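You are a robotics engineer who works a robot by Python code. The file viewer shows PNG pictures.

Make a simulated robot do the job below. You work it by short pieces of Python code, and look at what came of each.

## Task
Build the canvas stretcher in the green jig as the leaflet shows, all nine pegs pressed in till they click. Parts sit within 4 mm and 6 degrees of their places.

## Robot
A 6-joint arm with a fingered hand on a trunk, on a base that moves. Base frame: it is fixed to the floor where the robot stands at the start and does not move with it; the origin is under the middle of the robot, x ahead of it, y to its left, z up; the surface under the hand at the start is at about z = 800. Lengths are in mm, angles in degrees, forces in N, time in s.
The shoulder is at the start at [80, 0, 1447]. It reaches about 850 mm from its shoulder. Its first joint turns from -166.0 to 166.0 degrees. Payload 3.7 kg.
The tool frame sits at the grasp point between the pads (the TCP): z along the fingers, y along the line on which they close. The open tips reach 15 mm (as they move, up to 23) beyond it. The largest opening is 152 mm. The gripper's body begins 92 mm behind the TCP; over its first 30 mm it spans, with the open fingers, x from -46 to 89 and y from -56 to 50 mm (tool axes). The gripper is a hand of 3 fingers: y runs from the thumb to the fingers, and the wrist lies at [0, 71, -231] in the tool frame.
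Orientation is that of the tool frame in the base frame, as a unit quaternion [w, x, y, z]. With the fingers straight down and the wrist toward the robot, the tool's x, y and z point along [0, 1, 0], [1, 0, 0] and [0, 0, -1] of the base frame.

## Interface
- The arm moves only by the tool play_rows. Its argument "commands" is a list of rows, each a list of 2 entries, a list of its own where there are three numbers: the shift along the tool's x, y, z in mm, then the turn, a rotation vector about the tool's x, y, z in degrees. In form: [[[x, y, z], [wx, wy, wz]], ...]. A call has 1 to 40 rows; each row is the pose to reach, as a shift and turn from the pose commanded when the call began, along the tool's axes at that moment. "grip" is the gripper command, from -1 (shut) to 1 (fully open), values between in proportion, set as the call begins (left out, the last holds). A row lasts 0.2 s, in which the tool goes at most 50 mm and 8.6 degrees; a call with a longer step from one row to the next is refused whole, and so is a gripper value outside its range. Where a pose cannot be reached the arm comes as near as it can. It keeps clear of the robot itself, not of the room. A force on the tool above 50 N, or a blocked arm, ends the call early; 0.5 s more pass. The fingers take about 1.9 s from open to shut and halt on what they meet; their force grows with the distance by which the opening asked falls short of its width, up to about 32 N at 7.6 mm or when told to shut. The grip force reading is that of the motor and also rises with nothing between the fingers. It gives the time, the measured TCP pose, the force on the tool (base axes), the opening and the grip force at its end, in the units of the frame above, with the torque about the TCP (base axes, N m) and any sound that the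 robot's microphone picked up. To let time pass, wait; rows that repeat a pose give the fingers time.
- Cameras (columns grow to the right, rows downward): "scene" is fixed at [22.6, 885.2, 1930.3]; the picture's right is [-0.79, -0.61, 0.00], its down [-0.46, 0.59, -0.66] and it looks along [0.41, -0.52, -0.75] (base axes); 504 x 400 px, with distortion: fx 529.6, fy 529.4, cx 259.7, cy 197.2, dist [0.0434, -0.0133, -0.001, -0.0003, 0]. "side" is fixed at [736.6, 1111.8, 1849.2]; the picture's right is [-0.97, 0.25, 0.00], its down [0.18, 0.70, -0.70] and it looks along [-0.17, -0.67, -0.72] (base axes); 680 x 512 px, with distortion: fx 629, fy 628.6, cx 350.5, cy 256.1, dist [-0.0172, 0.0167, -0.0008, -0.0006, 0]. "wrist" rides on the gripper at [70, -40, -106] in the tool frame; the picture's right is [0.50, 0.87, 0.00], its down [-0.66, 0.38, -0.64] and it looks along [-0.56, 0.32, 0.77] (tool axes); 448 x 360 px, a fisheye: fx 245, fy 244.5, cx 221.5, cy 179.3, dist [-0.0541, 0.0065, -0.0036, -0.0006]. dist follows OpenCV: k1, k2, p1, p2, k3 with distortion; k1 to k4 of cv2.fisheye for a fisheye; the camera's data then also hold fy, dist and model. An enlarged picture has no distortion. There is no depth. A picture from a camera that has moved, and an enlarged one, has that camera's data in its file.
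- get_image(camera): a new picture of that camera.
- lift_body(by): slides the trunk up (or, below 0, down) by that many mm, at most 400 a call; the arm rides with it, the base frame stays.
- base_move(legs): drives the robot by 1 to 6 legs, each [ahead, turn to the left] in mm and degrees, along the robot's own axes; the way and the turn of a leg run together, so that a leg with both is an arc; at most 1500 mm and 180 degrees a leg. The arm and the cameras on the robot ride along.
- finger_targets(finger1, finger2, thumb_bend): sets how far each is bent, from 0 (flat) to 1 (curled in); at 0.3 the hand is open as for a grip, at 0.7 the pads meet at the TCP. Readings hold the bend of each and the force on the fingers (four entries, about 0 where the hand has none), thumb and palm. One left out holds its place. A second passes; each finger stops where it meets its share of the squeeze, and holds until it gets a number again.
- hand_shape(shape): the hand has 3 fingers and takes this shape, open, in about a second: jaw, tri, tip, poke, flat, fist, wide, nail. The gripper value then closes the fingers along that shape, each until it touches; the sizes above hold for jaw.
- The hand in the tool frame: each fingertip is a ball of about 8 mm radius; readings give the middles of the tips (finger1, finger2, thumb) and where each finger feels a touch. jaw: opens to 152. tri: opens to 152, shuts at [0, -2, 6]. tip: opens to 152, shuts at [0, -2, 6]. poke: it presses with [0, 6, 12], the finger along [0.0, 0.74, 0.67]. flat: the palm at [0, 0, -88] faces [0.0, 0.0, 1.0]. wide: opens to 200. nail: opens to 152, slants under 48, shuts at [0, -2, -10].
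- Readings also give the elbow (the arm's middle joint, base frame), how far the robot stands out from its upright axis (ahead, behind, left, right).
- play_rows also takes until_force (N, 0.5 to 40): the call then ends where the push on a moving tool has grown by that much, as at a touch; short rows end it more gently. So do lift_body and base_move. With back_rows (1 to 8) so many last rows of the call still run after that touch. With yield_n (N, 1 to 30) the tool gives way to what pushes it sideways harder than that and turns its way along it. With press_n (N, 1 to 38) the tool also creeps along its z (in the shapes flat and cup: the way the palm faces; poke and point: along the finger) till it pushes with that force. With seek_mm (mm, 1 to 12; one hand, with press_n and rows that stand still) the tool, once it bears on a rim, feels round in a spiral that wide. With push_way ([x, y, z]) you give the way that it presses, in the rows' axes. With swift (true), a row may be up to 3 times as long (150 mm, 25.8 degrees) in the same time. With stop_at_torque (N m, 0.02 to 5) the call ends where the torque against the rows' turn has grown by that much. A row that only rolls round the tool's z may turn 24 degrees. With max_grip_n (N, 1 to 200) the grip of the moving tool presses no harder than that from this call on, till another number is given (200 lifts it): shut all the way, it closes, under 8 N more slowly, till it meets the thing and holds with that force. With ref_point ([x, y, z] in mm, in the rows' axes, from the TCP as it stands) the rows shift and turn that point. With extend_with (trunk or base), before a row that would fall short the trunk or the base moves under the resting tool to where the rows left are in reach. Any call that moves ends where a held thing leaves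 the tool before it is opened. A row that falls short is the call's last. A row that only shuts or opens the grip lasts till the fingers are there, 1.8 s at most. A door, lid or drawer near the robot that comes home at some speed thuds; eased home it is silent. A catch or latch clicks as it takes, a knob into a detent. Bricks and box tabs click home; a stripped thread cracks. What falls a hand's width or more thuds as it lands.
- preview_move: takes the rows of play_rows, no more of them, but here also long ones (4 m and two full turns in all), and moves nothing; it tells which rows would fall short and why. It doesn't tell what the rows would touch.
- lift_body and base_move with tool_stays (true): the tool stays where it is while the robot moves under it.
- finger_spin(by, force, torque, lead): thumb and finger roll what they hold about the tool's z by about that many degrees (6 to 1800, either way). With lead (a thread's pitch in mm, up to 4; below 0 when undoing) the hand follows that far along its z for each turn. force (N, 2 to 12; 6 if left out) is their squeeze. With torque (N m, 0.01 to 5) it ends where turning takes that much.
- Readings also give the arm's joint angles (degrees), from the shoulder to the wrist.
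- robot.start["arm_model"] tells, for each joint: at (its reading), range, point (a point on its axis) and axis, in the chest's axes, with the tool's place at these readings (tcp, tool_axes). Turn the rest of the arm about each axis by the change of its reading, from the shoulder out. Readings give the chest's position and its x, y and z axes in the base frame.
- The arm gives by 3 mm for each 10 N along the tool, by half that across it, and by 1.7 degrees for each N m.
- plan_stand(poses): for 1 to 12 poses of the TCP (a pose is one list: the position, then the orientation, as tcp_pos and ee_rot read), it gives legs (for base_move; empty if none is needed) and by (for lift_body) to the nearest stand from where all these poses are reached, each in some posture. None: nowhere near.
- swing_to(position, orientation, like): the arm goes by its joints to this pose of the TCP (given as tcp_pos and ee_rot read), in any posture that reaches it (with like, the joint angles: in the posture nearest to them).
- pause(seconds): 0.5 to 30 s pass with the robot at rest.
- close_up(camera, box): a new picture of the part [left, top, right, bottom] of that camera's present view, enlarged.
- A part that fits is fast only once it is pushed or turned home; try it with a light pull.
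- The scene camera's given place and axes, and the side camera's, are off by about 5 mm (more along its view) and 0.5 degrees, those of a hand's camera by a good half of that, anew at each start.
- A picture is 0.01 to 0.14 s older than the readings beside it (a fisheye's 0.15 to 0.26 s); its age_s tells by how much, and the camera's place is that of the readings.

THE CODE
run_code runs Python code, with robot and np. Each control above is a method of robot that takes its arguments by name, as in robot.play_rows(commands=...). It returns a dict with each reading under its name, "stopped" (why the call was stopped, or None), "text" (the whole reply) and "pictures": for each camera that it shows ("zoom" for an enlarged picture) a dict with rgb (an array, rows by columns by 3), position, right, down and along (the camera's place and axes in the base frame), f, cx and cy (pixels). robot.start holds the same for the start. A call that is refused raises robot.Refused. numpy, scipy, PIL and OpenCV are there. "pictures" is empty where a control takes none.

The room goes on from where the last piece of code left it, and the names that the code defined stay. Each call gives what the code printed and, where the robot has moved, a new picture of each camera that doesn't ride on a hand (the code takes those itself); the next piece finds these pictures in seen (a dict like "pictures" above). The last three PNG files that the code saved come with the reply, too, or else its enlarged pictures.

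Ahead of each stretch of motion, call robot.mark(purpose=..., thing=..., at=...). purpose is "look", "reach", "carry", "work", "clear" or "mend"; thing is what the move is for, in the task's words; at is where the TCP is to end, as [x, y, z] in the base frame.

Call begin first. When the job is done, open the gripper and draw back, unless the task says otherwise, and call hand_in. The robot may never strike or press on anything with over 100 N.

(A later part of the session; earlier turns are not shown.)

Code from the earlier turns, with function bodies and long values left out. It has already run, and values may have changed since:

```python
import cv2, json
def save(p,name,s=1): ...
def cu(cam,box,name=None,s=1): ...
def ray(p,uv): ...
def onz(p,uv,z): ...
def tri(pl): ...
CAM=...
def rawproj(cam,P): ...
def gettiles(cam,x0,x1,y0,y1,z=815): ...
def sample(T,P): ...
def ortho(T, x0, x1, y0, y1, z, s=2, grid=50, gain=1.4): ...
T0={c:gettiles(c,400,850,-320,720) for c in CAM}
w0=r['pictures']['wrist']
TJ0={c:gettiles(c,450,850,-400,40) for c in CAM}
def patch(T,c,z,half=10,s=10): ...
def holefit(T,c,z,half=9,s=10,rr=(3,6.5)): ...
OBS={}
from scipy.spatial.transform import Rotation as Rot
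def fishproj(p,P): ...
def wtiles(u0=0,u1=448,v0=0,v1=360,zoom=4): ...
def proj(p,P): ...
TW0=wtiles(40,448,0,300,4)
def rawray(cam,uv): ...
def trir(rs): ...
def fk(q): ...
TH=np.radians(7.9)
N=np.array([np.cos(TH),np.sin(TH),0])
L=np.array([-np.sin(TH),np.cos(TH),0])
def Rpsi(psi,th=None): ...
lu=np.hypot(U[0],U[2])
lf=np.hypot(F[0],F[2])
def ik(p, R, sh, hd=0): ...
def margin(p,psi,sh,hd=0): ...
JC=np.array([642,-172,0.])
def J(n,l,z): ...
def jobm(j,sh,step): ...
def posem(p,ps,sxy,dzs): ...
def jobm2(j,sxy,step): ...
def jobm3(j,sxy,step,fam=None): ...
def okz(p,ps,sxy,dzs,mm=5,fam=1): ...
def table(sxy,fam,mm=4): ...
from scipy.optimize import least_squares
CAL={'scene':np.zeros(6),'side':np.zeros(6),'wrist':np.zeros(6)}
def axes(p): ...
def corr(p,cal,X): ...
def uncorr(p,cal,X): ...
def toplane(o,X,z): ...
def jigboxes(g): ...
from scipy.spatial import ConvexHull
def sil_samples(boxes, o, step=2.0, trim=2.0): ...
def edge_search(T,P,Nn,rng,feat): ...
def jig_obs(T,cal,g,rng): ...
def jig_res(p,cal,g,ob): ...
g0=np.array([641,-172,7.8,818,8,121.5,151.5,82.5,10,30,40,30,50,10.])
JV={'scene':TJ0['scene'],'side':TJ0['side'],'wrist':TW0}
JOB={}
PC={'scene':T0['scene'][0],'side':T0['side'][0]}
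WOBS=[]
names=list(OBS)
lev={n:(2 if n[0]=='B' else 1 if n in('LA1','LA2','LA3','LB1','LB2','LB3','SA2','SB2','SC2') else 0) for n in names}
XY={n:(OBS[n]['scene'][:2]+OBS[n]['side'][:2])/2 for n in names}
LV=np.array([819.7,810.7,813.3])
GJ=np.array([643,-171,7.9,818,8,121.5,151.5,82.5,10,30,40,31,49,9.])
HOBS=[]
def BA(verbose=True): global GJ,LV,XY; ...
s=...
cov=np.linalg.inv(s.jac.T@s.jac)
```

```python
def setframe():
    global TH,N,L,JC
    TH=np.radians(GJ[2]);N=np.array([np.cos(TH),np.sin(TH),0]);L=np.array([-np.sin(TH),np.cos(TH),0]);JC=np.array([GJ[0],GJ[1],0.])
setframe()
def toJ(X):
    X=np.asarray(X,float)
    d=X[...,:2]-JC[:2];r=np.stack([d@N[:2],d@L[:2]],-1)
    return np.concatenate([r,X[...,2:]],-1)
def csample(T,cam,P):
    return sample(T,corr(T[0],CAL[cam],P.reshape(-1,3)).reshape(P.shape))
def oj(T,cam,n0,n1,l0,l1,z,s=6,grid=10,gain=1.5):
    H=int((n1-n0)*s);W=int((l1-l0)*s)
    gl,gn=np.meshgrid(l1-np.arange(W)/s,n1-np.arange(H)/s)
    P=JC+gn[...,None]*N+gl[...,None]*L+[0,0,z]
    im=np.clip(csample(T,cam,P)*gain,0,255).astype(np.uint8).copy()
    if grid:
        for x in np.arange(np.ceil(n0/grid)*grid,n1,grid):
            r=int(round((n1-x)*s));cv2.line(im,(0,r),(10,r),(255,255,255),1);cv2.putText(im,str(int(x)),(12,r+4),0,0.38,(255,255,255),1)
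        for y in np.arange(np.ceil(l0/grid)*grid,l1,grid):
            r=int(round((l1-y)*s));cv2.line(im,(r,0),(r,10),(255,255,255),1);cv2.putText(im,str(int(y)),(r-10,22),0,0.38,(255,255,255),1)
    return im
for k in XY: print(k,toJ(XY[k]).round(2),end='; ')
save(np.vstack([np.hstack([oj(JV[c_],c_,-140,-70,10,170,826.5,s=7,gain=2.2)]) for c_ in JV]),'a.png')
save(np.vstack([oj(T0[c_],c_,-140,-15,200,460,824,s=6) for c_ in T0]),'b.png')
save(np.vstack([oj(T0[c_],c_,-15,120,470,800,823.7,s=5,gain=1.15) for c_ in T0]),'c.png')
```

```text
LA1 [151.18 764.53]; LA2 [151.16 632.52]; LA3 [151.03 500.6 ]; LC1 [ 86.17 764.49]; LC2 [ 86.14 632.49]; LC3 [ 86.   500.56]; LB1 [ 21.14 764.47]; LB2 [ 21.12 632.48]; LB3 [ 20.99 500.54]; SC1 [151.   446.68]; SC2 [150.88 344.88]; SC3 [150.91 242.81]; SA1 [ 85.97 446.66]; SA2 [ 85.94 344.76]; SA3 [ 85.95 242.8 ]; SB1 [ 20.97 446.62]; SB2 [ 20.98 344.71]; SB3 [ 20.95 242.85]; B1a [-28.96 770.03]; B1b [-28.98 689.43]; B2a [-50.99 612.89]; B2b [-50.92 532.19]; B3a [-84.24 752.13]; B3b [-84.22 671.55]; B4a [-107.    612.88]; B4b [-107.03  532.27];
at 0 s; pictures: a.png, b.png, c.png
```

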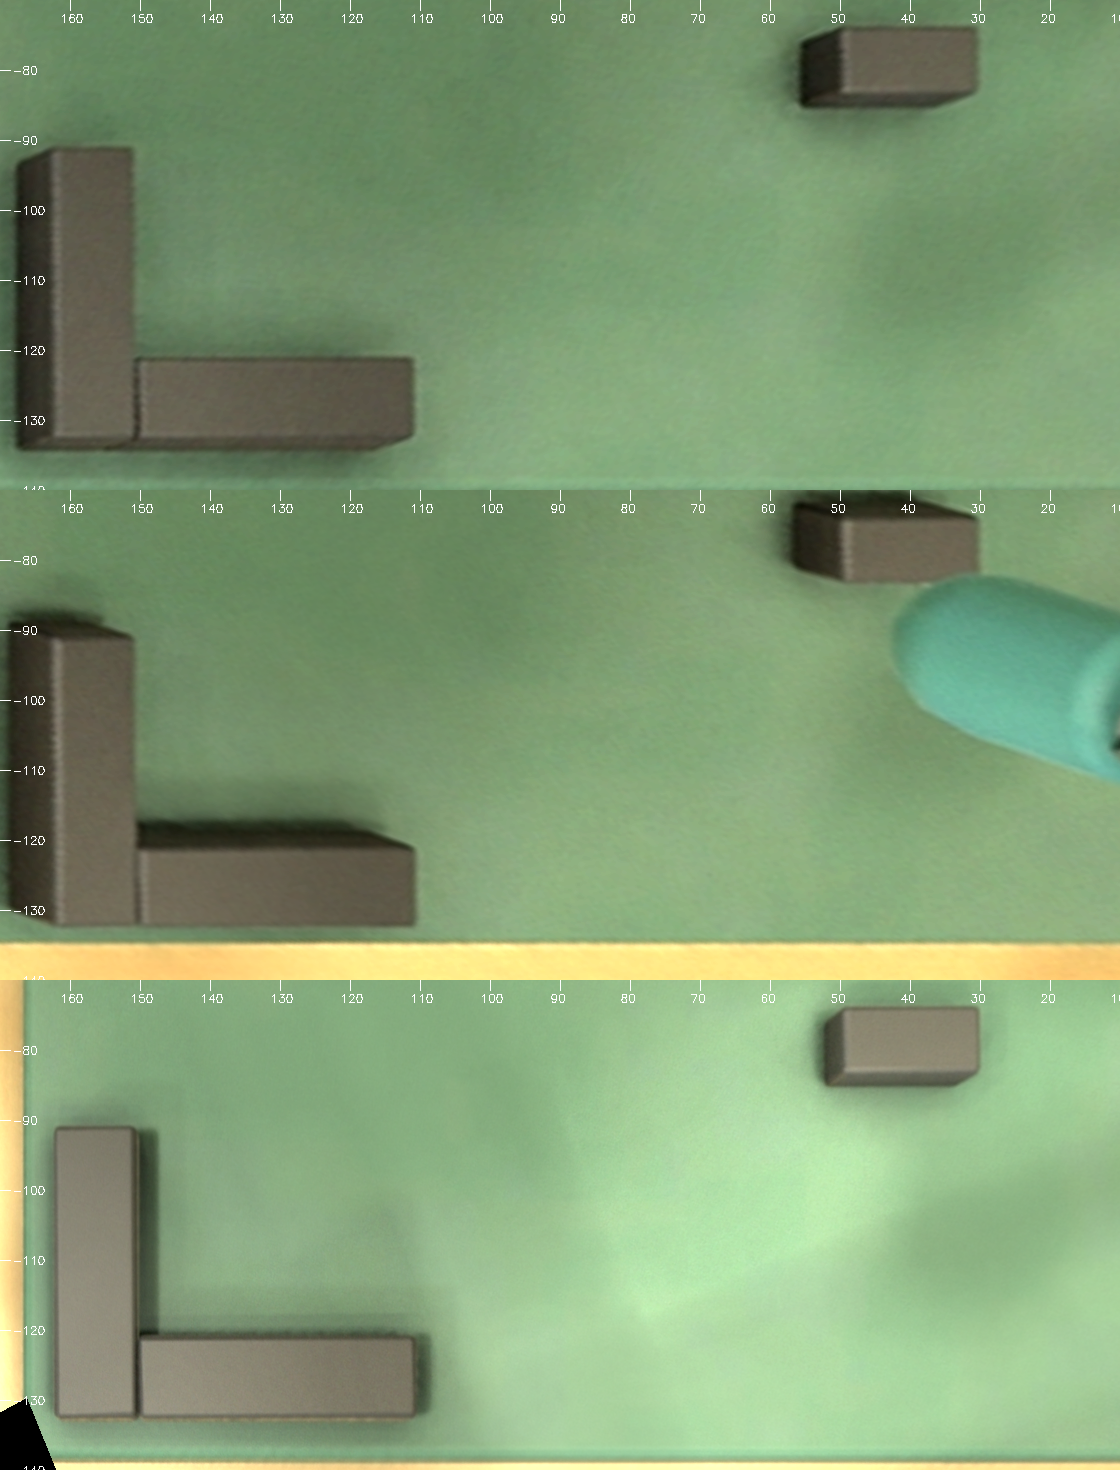

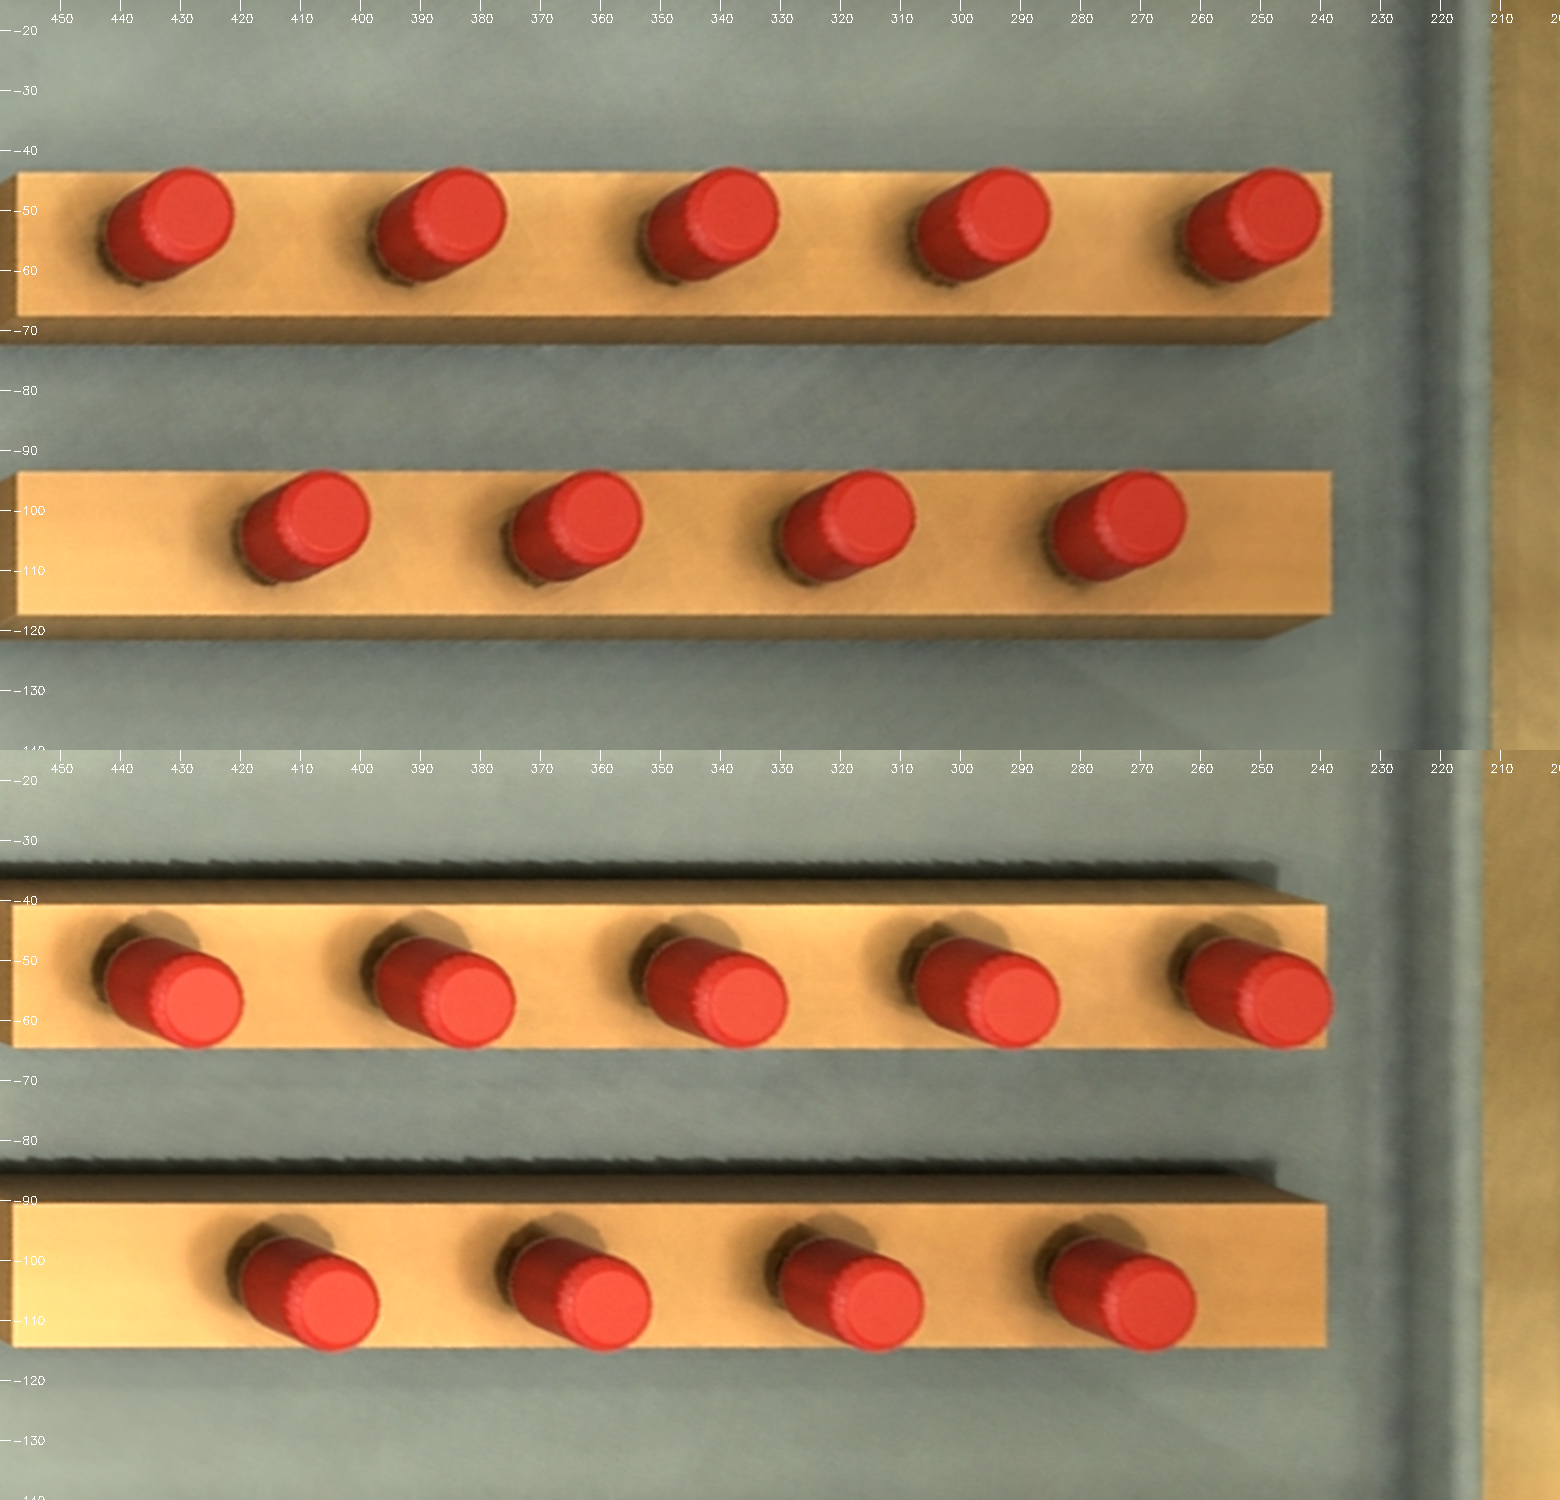

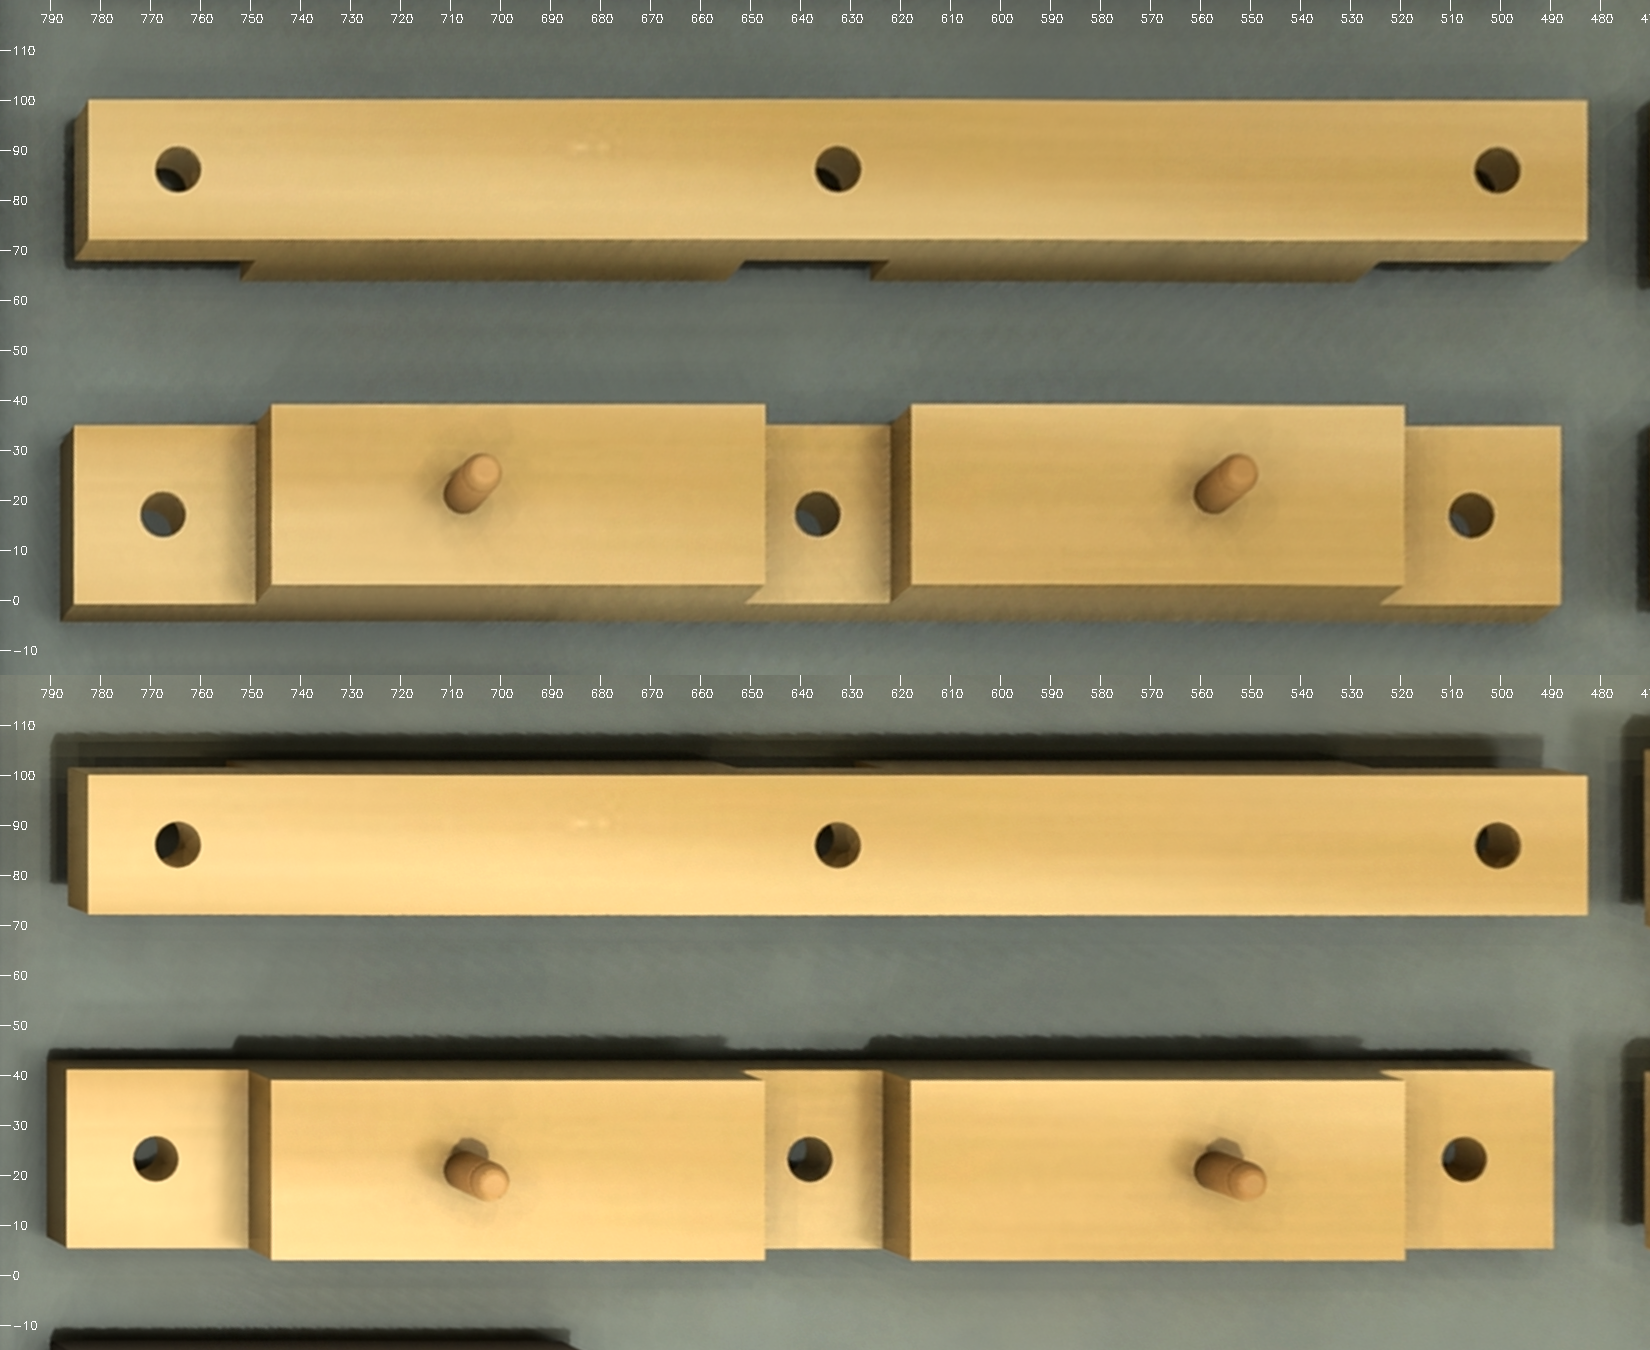

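```python
def J(n,l,z): return JC+n*N+l*L+np.array([0,0,z])
def rot2(v,a):
    a=np.radians(a);return np.array([v[0]*np.cos(a)-v[1]*np.sin(a),v[0]*np.sin(a)+v[1]*np.cos(a)])
parts={'LA':((151,632.5),(102,0),0,47,834,849),'LB':((21,632.5),(-102,0),0,47,834,849),
'SL':((86,344.8),(0,132),90,47,834,849),'SR':((21,344.8),(0,-132),90,47,834,849),'SL2':((21,344.8),(0,132),90,47,834,849),'SR2':((86,344.8),(0,-132),90,47,834,849),
'SC':((151,344.8),(0,0),90,42,834,849),'LC':((86,632.5),(0,0),0,62,834,849),
'Bfl':((-29,729.7),(73.5,103.5),45,0,828,862),'Bnr':((-84.2,711.8),(-73.5,-103.5),45,0,828,862),'Bfr':((-51,572.5),(73.5,-103.5),135,0,828,862),'Bnl':((-107,572.5),(-73.5,103.5),135,0,828,862)}
def table2(sxy,fam=1,mm=3):
    print('stand',sxy)
    for k,(a_,b_,rt,s_,za,zb) in parts.items():
        o=[]
        for sg in ((-1,1) if s_ else (0,)):
          for ps in range(0,360,60):
            off=np.array([8 if ps%120==0 else -8,sg*s_])
            A_=okz(J(*(np.array(a_)+off),za),ps,sxy,(0,40),mm,fam)
            if not A_: continue
            for rot in (rt,rt-180):
                B_=okz(J(*(np.array(b_)+rot2(off,rot)),zb),ps+rot,sxy,(0,20),mm,fam)
                if B_: o.append((sg,ps,rot,A_,B_))
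        print('  ',k,o)
for sxy in ((280,40),(300,30),(300,60),(320,50)): table2(sxy)
```

```text
stand (280, 40)
   LA [(-1, 240, 0, (1200, 1360), (1240, 1300)), (1, 240, 0, (1200, 1240), (1280, 1420))]
   LB [(-1, 240, 0, (1200, 1480), (1440, 1480)), (1, 240, 0, (1260, 1420), (1440, 1480))]
   SL [(-1, 300, -90, (1440, 1460), (1280, 1480)), (1, 300, -90, (1400, 1460), (1240, 1480))]
   SR [(-1, 240, -90, (1280, 1480), (1200, 1480)), (-1, 300, -90, (1480, 1480), (1280, 1420)), (1, 240, -90, (1240, 1480), (1200, 1420)), (1, 300, -90, (1420, 1480), (1200, 1360))]
   SL2 [(-1, 300, -90, (1480, 1480), (1280, 1480)), (1, 300, -90, (1420, 1480), (1240, 1480))]
   SR2 [(-1, 240, -90, (1240, 1480), (1200, 1480)), (-1, 300, -90, (1440, 1460), (1280, 1420)), (1, 240, -90, (1200, 1480), (1200, 1420)), (1, 300, -90, (1400, 1460), (1200, 1360))]
   SC [(-1, 240, -90, (1200, 1460), (1240, 1480)), (-1, 300, -90, (1380, 1380), (1300, 1480)), (1, 240, -90, (1200, 1440), (1480, 1480)), (1, 300, -90, (1340, 1380), (1240, 1480))]
   LC [(-1, 240, 0, (1200, 1440), (1360, 1420)), (1, 240, 0, (1200, 1340), (1360, 1480)), (1, 300, 0, (1200, 1240), (1480, 1480))]
   Bfl []
   Bnr [(0, 300, -135, (1200, 1420), (1200, 1480))]
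   Bfr [(0, 240, -45, (1260, 1480), (1200, 1380))]
   Bnl [(0, 240, -45, (1480, 1480), (1280, 1480)), (0, 300, -45, (1280, 1480), (1480, 1480))]
stand (300, 30)
   LA [(-1, 240, 0, (1200, 1380), (1280, 1360)), (1, 240, 0, (1200, 1260), (1300, 1440))]
   LB [(-1, 240, 0, (1200, 1480), (1440, 1480)), (1, 240, 0, (1360, 1420), (1460, 1480))]
   SL [(-1, 300, -90, (1440, 1480), (1280, 1480)), (1, 300, -90, (1400, 1480), (1240, 1480))]
   SR [(-1, 240, -90, (1280, 1480), (1200, 1480)), (-1, 300, -90, (1480, 1480), (1300, 1460)), (1, 240, -90, (1240, 1480), (1200, 1440)), (1, 300, -90, (1420, 1480), (1200, 1380))]
   SL2 [(-1, 300, -90, (1480, 1480), (1280, 1480)), (1, 300, -90, (1420, 1480), (1240, 1480))]
   SR2 [(-1, 240, -90, (1240, 1480), (1200, 1480)), (-1, 300, -90, (1440, 1480), (1300, 1460)), (1, 240, -90, (1200, 1480), (1200, 1440)), (1, 300, -90, (1400, 1480), (1200, 1380))]
   SC [(-1, 240, -90, (1200, 1480), (1240, 1480)), (-1, 300, -90, (1400, 1400), (1320, 1480)), (1, 240, -90, (1200, 1460), (1480, 1480)), (1, 300, -90, (1360, 1400), (1260, 1480))]
   LC [(-1, 240, 0, (1200, 1460), (1380, 1440)), (1, 240, 0, (1200, 1340), (1380, 1480))]
   Bfl []
   Bnr [(0, 300, -135, (1200, 1420), (1200, 1480))]
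   Bfr [(0, 240, -45, (1340, 1480), (1200, 1420))]
   Bnl [(0, 300, -45, (1280, 1480), (1480, 1480))]
stand (300, 60)
   LA [(-1, 240, 0, (1200, 1400), (1260, 1320)), (1, 240, 0, (1200, 1320), (1300, 1420))]
   LB [(-1, 240, 0, (1200, 1480), (1440, 1480)), (1, 240, 0, (1300, 1460), (1460, 1480))]
   SL [(-1, 300, -90, (1460, 1480), (1300, 1480)), (1, 300, -90, (1420, 1480), (1240, 1480))]
   SR [(-1, 240, -90, (1280, 1480), (1200, 1480)), (-1, 300, -90, (1480, 1480), (1280, 1420)), (1, 240, -90, (1240, 1480), (1200, 1420)), (1, 300, -90, (1440, 1480), (1200, 1340))]
   SL2 [(-1, 300, -90, (1480, 1480), (1300, 1480)), (1, 300, -90, (1440, 1480), (1240, 1480))]
   SR2 [(-1, 240, -90, (1260, 1480), (1200, 1480)), (-1, 300, -90, (1460, 1480), (1280, 1420)), (1, 240, -90, (1220, 1480), (1200, 1420)), (1, 300, -90, (1420, 1480), (1200, 1340))]
   SC [(-1, 240, -90, (1200, 1480), (1200, 1480)), (-1, 300, -90, (1400, 1400), (1320, 1480)), (1, 240, -90, (1200, 1480), (1340, 1480)), (1, 300, -90, (1380, 1400), (1260, 1480))]
   LC [(-1, 240, 0, (1200, 1480), (1360, 1420)), (1, 240, 0, (1200, 1380), (1380, 1480))]
   Bfl [(0, 300, -135, (1200, 1400), (1380, 1480))]
   Bnr [(0, 300, -135, (1200, 1460), (1200, 1480))]
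   Bfr [(0, 240, -45, (1280, 1480), (1200, 1380))]
   Bnl []
stand (320, 50)
   LA [(-1, 240, 0, (1200, 1420), (1300, 1360)), (1, 240, 0, (1200, 1320), (1320, 1460))]
   LB [(-1, 240, 0, (1200, 1480), (1460, 1480)), (1, 240, 0, (1420, 1460), (1460, 1480))]
   SL [(-1, 300, -90, (1460, 1480), (1300, 1480)), (1, 300, -90, (1420, 1480), (1260, 1480))]
   SR [(-1, 240, -90, (1280, 1480), (1200, 1480)), (-1, 300, -90, (1480, 1480), (1300, 1440)), (1, 240, -90, (1240, 1480), (1200, 1440)), (1, 300, -90, (1440, 1480), (1220, 1380))]
   SL2 [(-1, 300, -90, (1480, 1480), (1300, 1480)), (1, 300, -90, (1440, 1480), (1260, 1480))]
   SR2 [(-1, 240, -90, (1260, 1480), (1200, 1480)), (-1, 300, -90, (1460, 1480), (1300, 1440)), (1, 240, -90, (1220, 1480), (1200, 1440)), (1, 300, -90, (1420, 1480), (1220, 1380))]
   SC [(-1, 240, -90, (1220, 1480), (1200, 1480)), (-1, 300, -90, (1420, 1440), (1340, 1480)), (1, 240, -90, (1200, 1480), (1340, 1480)), (1, 300, -90, (1380, 1440), (1260, 1480))]
   LC [(-1, 240, 0, (1200, 1480), (1380, 1440)), (1, 240, 0, (1200, 1380), (1400, 1480))]
   Bfl [(0, 300, -135, (1200, 1400), (1400, 1480))]
   Bnr [(0, 300, -135, (1200, 1460), (1220, 1480))]
   Bfr [(0, 240, -45, (1380, 1480), (1200, 1420))]
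   Bnl []
at 0 s; pictures: none, as the robot has not moved
```

```python
LOG=[]
def note(r,show=True):
    global last
    last=r;LOG.append(r)
    if show:
        p,R=pose(r);print('t',r['time'],'J',toJ(p).round(2),'psi %.2f'%getpsi(R),'tilt',tilt(R).round(2),'F',r['contact_force'],'M',r['moment'],'open',r['opening'],'grip',r['finger_force'],r['finger forces'],'chest',r['chest position'][2],'q',r['joint angles'],'STOP',r['stopped'],{k:v for k,v in r.items() if k not in robot.start and k not in('text','pictures')})
    return r
def pose(r=None):
    r=r or last;q=r['ee_rot'];return np.array(r['tcp_pos'],float),Rot.from_quat([q[1],q[2],q[3],q[0]]).as_matrix()
def getpsi(R): return (np.degrees(np.arctan2(R[1,1]-R[0,0],R[0,1]+R[1,0])-TH)+180)%360-180
def tilt(R):
    v=Rot.from_matrix(R@Rpsi(getpsi(R)).T).as_rotvec(degrees=True);return np.array([v@N,v@L])
robot.mark(purpose='reach',thing='first long bar',at=[758,24,923])
r=note(robot.base_move(legs=[[224.5,13.8]]))
print(r['text'])
```

```text
t 2.3 J [146.48 190.34 922.6 ] psi 6.25 tilt [0. 0.] F [-0.4, 0.6, 0.0] M [0.02, -0.01, -0.04] open 151.7 grip 0.1 [0.0, 0.0, 0.0, 0.0, 0.0, 0.0] chest 1447.3 q [14.4, 49.0, 0.0, 27.2, -10.1, -115.0, -15.4] STOP None {}
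time: 2.3
tcp_pos: [760.9, 27.2, 922.6]
ee_rot: [0.0, 0.615, 0.789, 0.0]
contact_force: [-0.4, 0.6, 0.0]
moment: [0.02, -0.01, -0.04]
opening: 151.7
finger_force: 0.1
shape: jaw
bend: [0.3, 0.3, 0.3]
finger forces: [0.0, 0.0, 0.0, 0.0, 0.0, 0.0]
fingertips: [[74.0, 42.0, 6.0], [-72.9, 42.2, 6.2], [-0.8, -84.2, 6.6]]
joint angles: [14.4, 49.0, 0.0, 27.2, -10.1, -115.0, -15.4]
elbow: [582.0, 46.0, 1246.7]
trunk travel left (down, up): [-807.0, 33.0]
robot x, y, heading: [223.8, 26.9, 14.0]
stands out: [647.0, 268.0, 304.0, 304.0]
chest position: [225.6, 28.4, 1447.3]
chest axes: [[0.97, 0.2431, -0.0003], [-0.2431, 0.97, -0.0001], [0.0003, 0.0001, 1.0]]
at 2 s; pictures: scene, side
```

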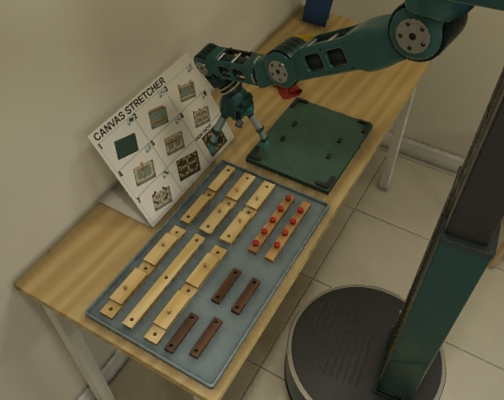

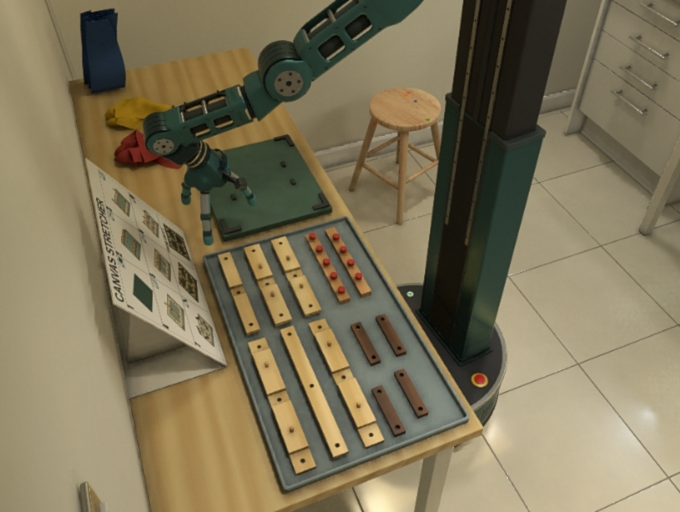

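```python
def wpic():
    return robot.get_image(camera='wrist')['pictures']['wrist']
def wtiles_at(w,Xs,zoom=5):
    T=[]
    for X in np.atleast_2d(Xs):
        u,v=fishproj(w,X)[0];tw,th=448/zoom,360/zoom
        if not(8<u<440 and 8<v<352): T.append(None);continue
        u=min(max(u-tw/2,0),448-tw);v=min(max(v-th/2,0),360-th)
        try:T.append(cu('wrist',[int(u),int(v),int(u+tw),int(v+th)]))
        except Exception as e: T.append(None)
    return T
def HX(n): return np.r_[XY[n],LV[lev[n]]]
def add_wrist(cands=None,show='wh.png',maxang=62):
    w=wpic();p,R=pose();print('cam in tool',(R.T@(w['position']-p)).round(2),Rot.from_matrix(R.T@axes(w)).as_rotvec(degrees=True).round(2))
    ims=[];out=[]
    for n in (cands or names):
        X=corr(w,CAL['wrist'],HX(n)[None])[0];d=X-w['position'];d/=np.linalg.norm(d)
        if d@w['along']<np.cos(np.radians(maxang)) or -d[2]<0.5: continue
        t=wtiles_at(w,X)[0]
        if t is None: continue
        c_,R_,im=holefit([t],X[:2],X[2])
        g=im.sum(2);ring=[g[90+int(65*np.sin(a)),90+int(65*np.cos(a))] for a in np.linspace(0,6.28,16)]
        col=np.array([im[90+int(65*np.sin(a)),90+int(65*np.cos(a))] for a in np.linspace(0,6.28,16)])
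        ok=abs(R_-(4.8 if n[0]=='B' else 4.6))<0.25 and np.linalg.norm(c_-X[:2])<6 and (col[:,0]>col[:,2]*1.15).all()
        im=np.clip(im,0,255).astype(np.uint8).copy();cv2.circle(im,(90,90),int(R_*10),(0,255,0) if ok else (255,0,0),1);cv2.putText(im,n,(3,14),0,0.5,(0,0,255),1);ims.append(im)
        if ok: out.append((t,n,np.r_[c_,X[2]]));print(n,(c_-X[:2]).round(2),end='; ')
    if ims and show:
        ims+=[ims[0]*0]*(-len(ims)%8);save(np.vstack([np.hstack(ims[i:i+8]) for i in range(0,len(ims),8)]),show)
    return w,out
w,out=add_wrist();save(w,'w.png',2)
print('start cam in tool',Rpsi(-np.degrees(TH)).T@(w0['position']-np.array([519.9,-130.7,922.7])))
SH=lambda r=None:(np.array((r or last)['chest position'])+80*np.array((r or last)['chest axes'][0]))
HD=lambda r=None:np.degrees(np.arctan2(*np.array((r or last)['chest axes'][0])[1::-1]))
print(SH(),HD(),ik(*pose(),SH(),HD()))
```

```text
cam in tool [  68.83  -42.38 -107.4 ] [-36.33 -20.91  57.42]
SC3 [-0.62 -0.17]; SA3 [-1.42 -0.5 ]; start cam in tool [  69.1  -42.7 -106.6]
[ 303.2     47.848 1447.276] 14.069594552135165 (array([  14.43724597,   48.95386409,    0.        ,   27.27025094,
        -10.22558378, -114.96380169,  -15.55253353]), np.float64(602.8828123883935))
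at 2 s; pictures: wh.png, w.png
```

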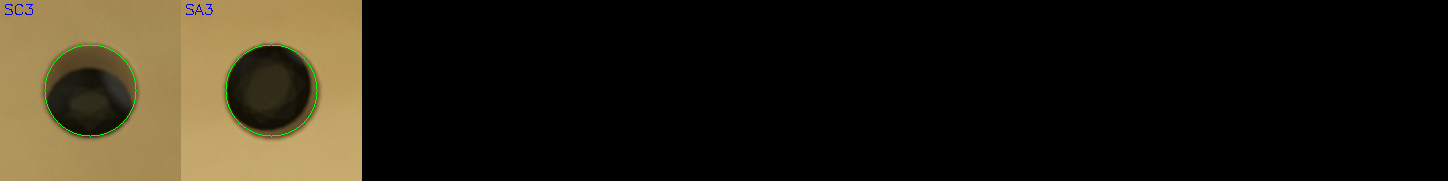

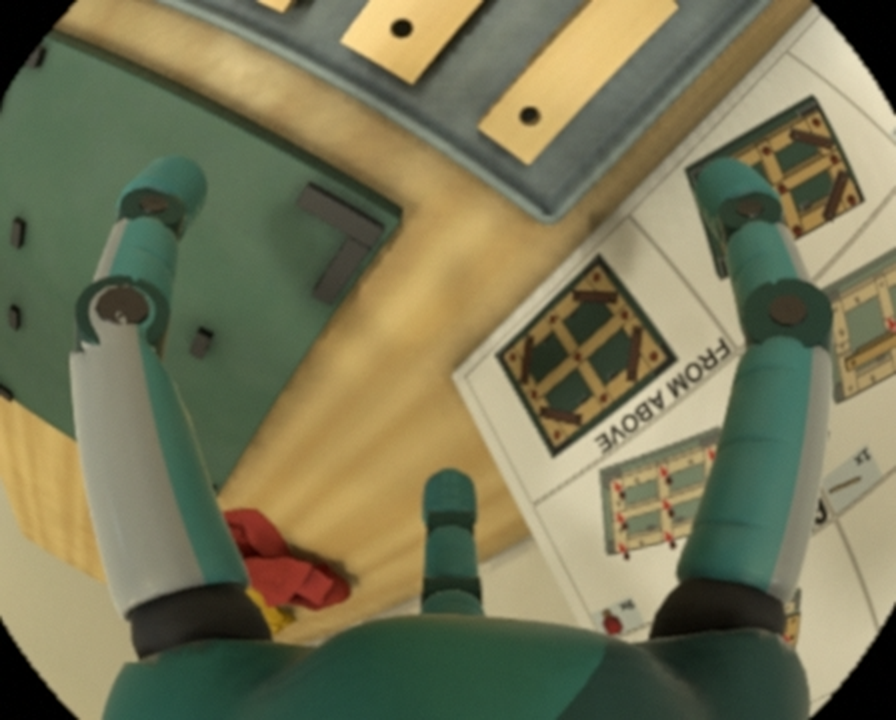

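```python
WOBS+=out
def smooth_path(W,rad):
    # W: list of 4-vectors (x,y,z,psi); round corners
    W=[np.array(w_,float) for w_ in W];P=[W[0]]
    for i in range(1,len(W)-1):
        a,b,c=W[i-1],W[i],W[i+1];la=np.linalg.norm((a-b)[:3]);lc=np.linalg.norm((c-b)[:3]);rr=rad[i-1] if hasattr(rad,'__len__') else rad
        ra,rc=(rr if hasattr(rr,'__len__') else (rr,rr))
        fa=min(ra/max(la,1e-6),0.5 if i>1 else 0.999);fc=min(rc/max(lc,1e-6),0.5 if i<len(W)-2 else 0.999)
        s=b+(a-b)*fa;e=b+(c-b)*fc
        P+=[P[-1]+(s-P[-1])*t for t in np.linspace(0,1,40)[1:]]
        P+=[(1-t)**2*s+2*t*(1-t)*b+t*t*e for t in np.linspace(0,1,40)[1:]]
    P+=[P[-1]+(W[-1]-P[-1])*t for t in np.linspace(0,1,40)[1:]]
    return np.array(P)
def timed(P,v=42,w=7.5,acc=0.3,v0=0.15,v1=0.1):
    d=np.maximum(np.linalg.norm(np.diff(P[:,:3],axis=0),axis=1)/v,abs(np.diff(P[:,3]))/w)+1e-9;s=np.r_[0,np.cumsum(d)]
    ss=np.linspace(0,s[-1],600);vel=np.minimum(1,np.minimum(np.sqrt(v0**2+2*acc*ss),np.sqrt(v1**2+2*acc*(s[-1]-ss))))
    t=np.r_[0,np.cumsum(np.diff(ss)/((vel[1:]+vel[:-1])/2))];n=max(1,int(np.ceil(t[-1])))
    sk=np.interp(np.linspace(0,t[-1],n+1)[1:],t,ss)
    return np.c_[[np.interp(sk,s,P[:,k]) for k in range(4)]].T
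def Rt(psi,tl=(0,0)): return Rot.from_rotvec(np.radians(tl[0]*N+tl[1]*L)).as_matrix()@Rpsi(psi)
def plan(W,rad=40,tl=(0,0),start=None,**kw):
    p0,R0_=start or pose();ps0=getpsi(R0_);tl0=tilt(R0_)
    ps0=ps0+360*np.round((W[0][3]-ps0)/360)
    P=timed(smooth_path([np.r_[p0,ps0]]+list(W),rad),**kw);rows=[];poses=[]
    for i,q in enumerate(P):
        f=(i+1)/len(P);R=Rt(q[3],tl0*(1-f)+np.array(tl)*f);poses.append((q[:3],R))
        rows.append([(R0_.T@(q[:3]-p0)).round(3).tolist(),Rot.from_matrix(R0_.T@R).as_rotvec(degrees=True).round(3).tolist()])
    return rows,poses
def check(poses,dz=0,show=False):
    out=[]
    for p,R in poses:
        q,d=ik(p,R,SH()+[0,0,dz],HD())
        m=-99 if q is None else min((lu+lf-d)/2,q[1]+66,124-q[1],147-q[3],164-abs(q[4]),q[5]+115,-q[5]-8,172-abs(q[6]))
        out.append(round(m,1))
        if show: print(toJ(p).round(0),round(getpsi(R)),None if q is None else q.round(0),round(m,1))
    return out
def W4(n,l,z,psi): return np.r_[J(n,l,z),psi]
rows,poses=plan([W4(150,290,925,-55),W4(159.7,585.5,995,-120)],rad=90)
check(poses,show=True)
print(robot.preview_move(commands=rows)['text'])
```

```text
[147. 194. 923.] 4 [  14.   49.    0.   27.   -9. -115.  -13.] -0.2
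[147. 201. 923.] 0 [  14.   49.    0.   27.   -6. -116.   -8.] -0.7
[147. 211. 923.] -7 [  14.   49.    0.   28.   -1. -117.   -1.] -1.5
[148. 224. 924.] -14 [  13.   48.    0.   30.    5. -118.    7.] -2.6
[148. 237. 925.] -21 [  13.   46.    0.   34.   10. -118.   16.] -3.5
[149. 251. 926.] -28 [  12.   44.    0.   37.   16. -119.   25.] -3.8
[149. 266. 927.] -36 [  12.   42.    0.   42.   22. -118.   35.] -3.4
[150. 282. 929.] -43 [  11.   40.    0.   46.   27. -117.   44.] -2.2
[150. 300. 931.] -50 [   9.   38.    0.   51.   31. -115.   54.] -0.1
[151. 319. 934.] -57 [   8.   36.    0.   55.   35. -112.   63.] 2.7
[152. 341. 938.] -65 [   6.   35.    0.   59.   38. -109.   73.] 6.3
[153. 368. 943.] -72 [   3.   33.    0.   63.   40. -104.   83.] 10.7
[154. 400. 951.] -79 [ -1.  32.   0.  67.  41. -99.  93.] 15.8
[155. 433. 959.] -87 [ -5.  31.   0.  69.  40. -94. 103.] 21.3
[156. 466. 967.] -94 [ -9.  32.   0.  71.  38. -88. 112.] 27.0
[157. 499. 975.] -101 [-13.  32.   0.  72.  34. -82. 122.] 32.6
[158. 532. 982.] -108 [-17.  33.   0.  71.  29. -77. 132.] 36.6
[159. 560. 989.] -114 [-21.  35.   0.  69.  25. -73. 141.] 31.2
[159. 577. 993.] -118 [-23.  36.   0.  68.  22. -70. 146.] 25.6
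[160. 586. 995.] -120 [-24.  37.   0.  67.  20. -69. 149.] 22.9
would fall short: row 5, 6, 7, 8, 9 (row 5: joint 5 at its end (1 is at the shoulder); short by 7.0 mm and 4.0 degrees; another posture of the arm reaches the last pose; with extend_with the robot looks for a place from which the rows are in reach)
fingertips at the last pose, as now bent (base frame): [[771.0, 354.0, 989.0], [636.0, 409.0, 989.0], [751.0, 498.0, 989.0]]
at 2 s; pictures: scene, side
```

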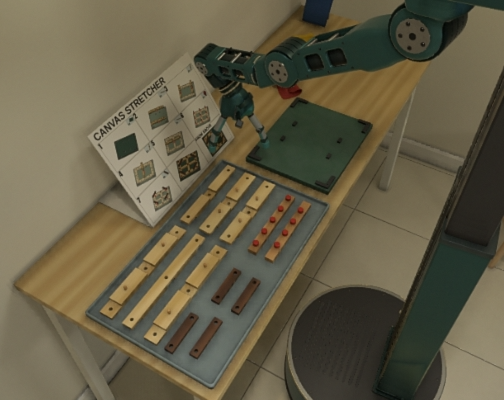

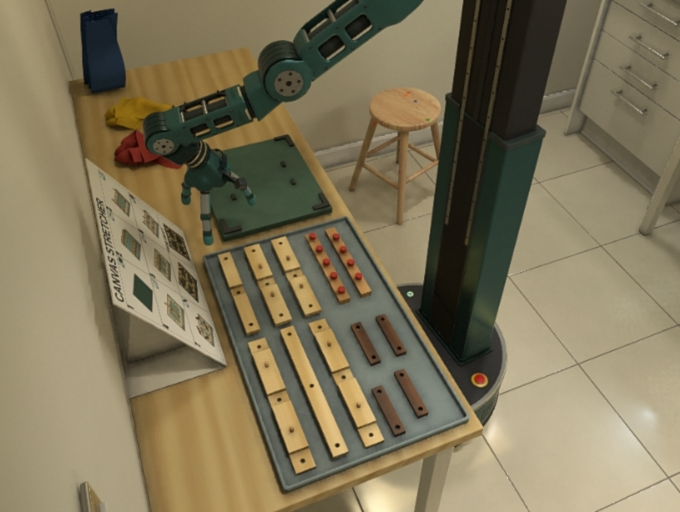

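```python
def rows_of(poses,start=None):
    p0,R0_=start or pose()
    return [[(R0_.T@(p-p0)).round(3).tolist(),Rot.from_matrix(R0_.T@R).as_rotvec(degrees=True).round(3).tolist()] for p,R in poses]
def G(op): return float(np.clip(2*op/152-1,-1,1))
rows,poses=plan([W4(150,340,930,-62),W4(159.7,585.5,995,-120)],rad=110,w=7.2)
n=len(poses);lean=[-11*np.sin(np.pi*min(1,(i+1)/(0.72*n)))**1.0 for i in range(n)]
poses=[(p,Rot.from_rotvec(np.radians(a)*L).as_matrix()@R) for (p,R),a in zip(poses,lean)]
print(check(poses));rows=rows_of(poses)
pv=robot.preview_move(commands=rows);print(pv['text'])
if 'would fall short' not in pv['text'] or 'none' in pv['text'].split('\n')[0]:
    robot.mark(purpose='reach',thing='first long bar',at=J(159.7,585.5,875).round().tolist())
    r=note(robot.play_rows(commands=rows,grip=G(72)));print(r['fingertips'],r['bend'])
```

```text
[np.float64(-3.9), np.float64(-6.2), np.float64(-7.6), np.float64(-8.2), np.float64(-7.8), np.float64(-6.7), np.float64(-4.9), np.float64(-2.5), np.float64(0.3), np.float64(3.6), np.float64(7.2), np.float64(11.2), np.float64(15.3), np.float64(19.6), np.float64(24.0), np.float64(29.1), np.float64(34.2), np.float64(35.8), np.float64(30.6), np.float64(25.4), np.float64(22.9)]
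would fall short: row 1, 2, 3, 4, 5, 6, 7, 8, 9, 10, 11, 12, 13, 14, 15 (row 1: joint 5 at its end (1 is at the shoulder); short by 4.0 mm and 2.0 degrees; another posture of the arm reaches the last pose; with extend_with the robot looks for a place from which the rows are in reach)
fingertips at the last pose, as now bent (base frame): [[771.0, 354.0, 989.0], [636.0, 409.0, 989.0], [751.0, 498.0, 989.0]]
at 2 s; pictures: scene, side
```

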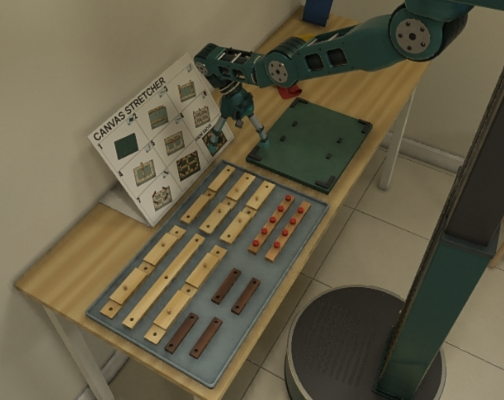

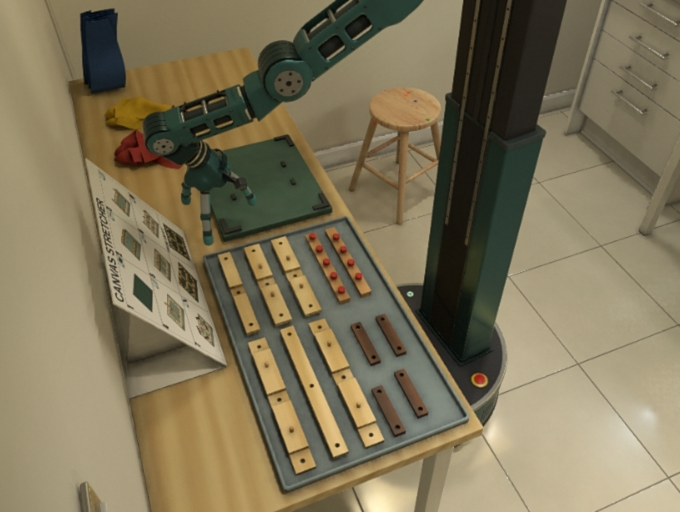

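```python
def okpv(rows):
    t=robot.preview_move(commands=rows)['text'];ok='would fall short: row' not in t
    if not ok: print(t)
    return ok
def check(poses,dz=0):
    out=[]
    for p,R in poses:
        q,d=ik(p,R,SH()+[0,0,dz],HD())
        out.append(-99 if q is None else round(float(min((lu+lf-d)/2,q[1]+66,124-q[1],147-q[3],164-abs(q[4]),q[5]+115,-q[5]-8,172-abs(q[6]))),1))
    return out
rows,poses=plan([W4(150,330,925,-62),W4(159.7,585.5,995,-120)],rad=110,w=7.2)
n=len(poses);bump=[np.sin(np.pi*min(1,(i+1)/(0.75*n))) for i in range(n)]
poses=[(p+N*32*a,Rot.from_rotvec(np.radians(-5*a)*L).as_matrix()@R) for (p,R),a in zip(poses,bump)]
print(check(poses));print([toJ(p).round().tolist() for p,R in poses]);rows=rows_of(poses)
if okpv(rows):
    robot.mark(purpose='reach',thing='first long bar',at=J(159.7,585.5,875).round().tolist())
    r=note(robot.play_rows(commands=rows,grip=G(72)));print(r['fingertips'],r['bend'])
```

```text
[1.4, 0.7, 0.4, 0.6, 1.4, 2.7, 4.4, 5.0, 6.1, 7.9, 10.3, 13.2, 16.6, 20.5, 24.6, 29.0, 34.1, 35.9, 30.7, 25.4, 22.9]
[[153.0, 194.0, 923.0], [159.0, 203.0, 923.0], [165.0, 215.0, 923.0], [170.0, 229.0, 923.0], [175.0, 244.0, 924.0], [178.0, 259.0, 925.0], [180.0, 275.0, 926.0], [181.0, 291.0, 927.0], [181.0, 309.0, 929.0], [179.0, 327.0, 932.0], [177.0, 347.0, 935.0], [173.0, 368.0, 938.0], [169.0, 391.0, 943.0], [164.0, 417.0, 949.0], [159.0, 446.0, 957.0], [156.0, 477.0, 965.0], [157.0, 507.0, 973.0], [158.0, 537.0, 982.0], [159.0, 562.0, 989.0], [159.0, 578.0, 993.0], [160.0, 586.0, 995.0]]
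t 7.1 J [160.16 587.01 995.2 ] psi -120.02 tilt [ 0.11 -0.04] F [0.8, -0.2, 0.7] M [0.03, 0.0, -0.01] open 71.7 grip 0.1 [0.0, 0.0, 0.0, 0.0, 0.0, 0.1] chest 1447.3 q [-24.2, 37.5, 0.0, 66.4, 19.9, -69.0, 149.1] STOP None {"joints allow a turn about the tool's z of": [20.0, -60.0]}
[[38.6, 22.4, 6.0], [-38.0, 22.1, 5.3], [0.2, -44.1, 5.8]] [0.51, 0.51, 0.51]
at 7 s; pictures: scene, side
```

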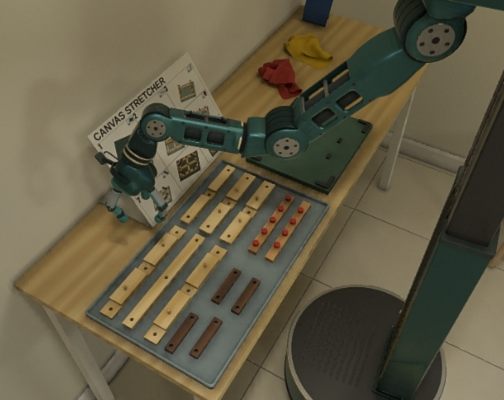

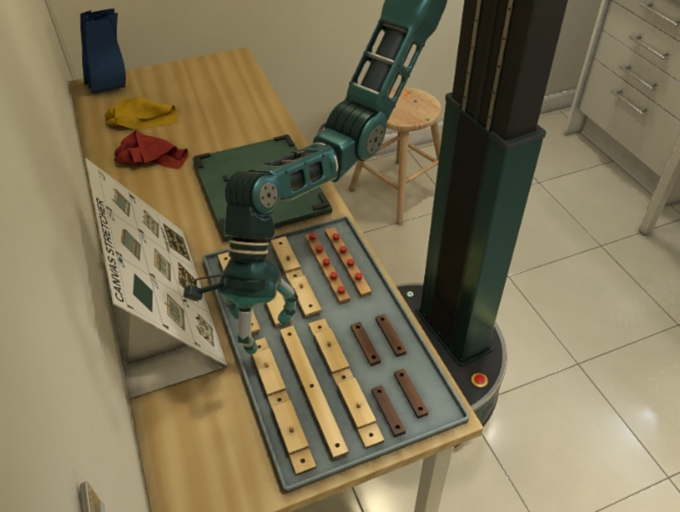

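```python
w,out=add_wrist(show='wh.png');save(w,'w.png',2)
p,R=pose()
def zoom_at(cam,X,zoom=6,name=None,s=1):
    c=CAM[cam];u,v=rawproj(cam,corr(PC[cam],CAL[cam],np.atleast_2d(X)))[0];tw,th=c['w']/zoom,c['h']/zoom
    u=min(max(u-tw/2,0),c['w']-tw-1);v=min(max(v-th/2,0),c['h']-th-1)
    return cu(cam,[int(u),int(v),int(u+tw),int(v+th)],name,s)
def tips(r=None):
    r=r or last;p,R=pose(r);return p+np.array(r['fingertips'])@R.T
def draw_tips(z,cam,s=1.5,rad=8):
    im=cv2.resize(np.clip(z['rgb']*1.4,0,255).astype(np.uint8),None,fx=s,fy=s,interpolation=cv2.INTER_CUBIC)
    for X in corr(z,CAL[cam],tips()):
        u,v=(proj(z,X)[0]+0.5)*s-0.5;rr=rad*z['f']/((X-z['position'])@z['along'])*s
        cv2.circle(im,(int(u*16),int(v*16)),int(rr*16),(255,255,0),1,cv2.LINE_AA,4)
    return im
def hcat(ims):
    h=max(i.shape[0] for i in ims);return np.hstack([np.pad(i,((0,h-i.shape[0]),(0,0),(0,0))) for i in ims])
save(hcat([draw_tips(zoom_at(c_,p+[0,0,20]),c_) for c_ in CAM]),'f.png')
```

```text
cam in tool [  69.47  -38.98 -108.05] [-36.33 -20.86  57.38]
LA1 [ 0.06 -1.88]; LC2 [ 0.24 -0.89]; SC1 [ 0.85 -0.73]; B1a [-0.19 -1.59]; B1b [ 0.14 -0.26]; B2b [-0.57 -0.35]; B4b [ 0.12 -0.2 ];
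at 7 s; pictures: wh.png, w.png, f.png
```

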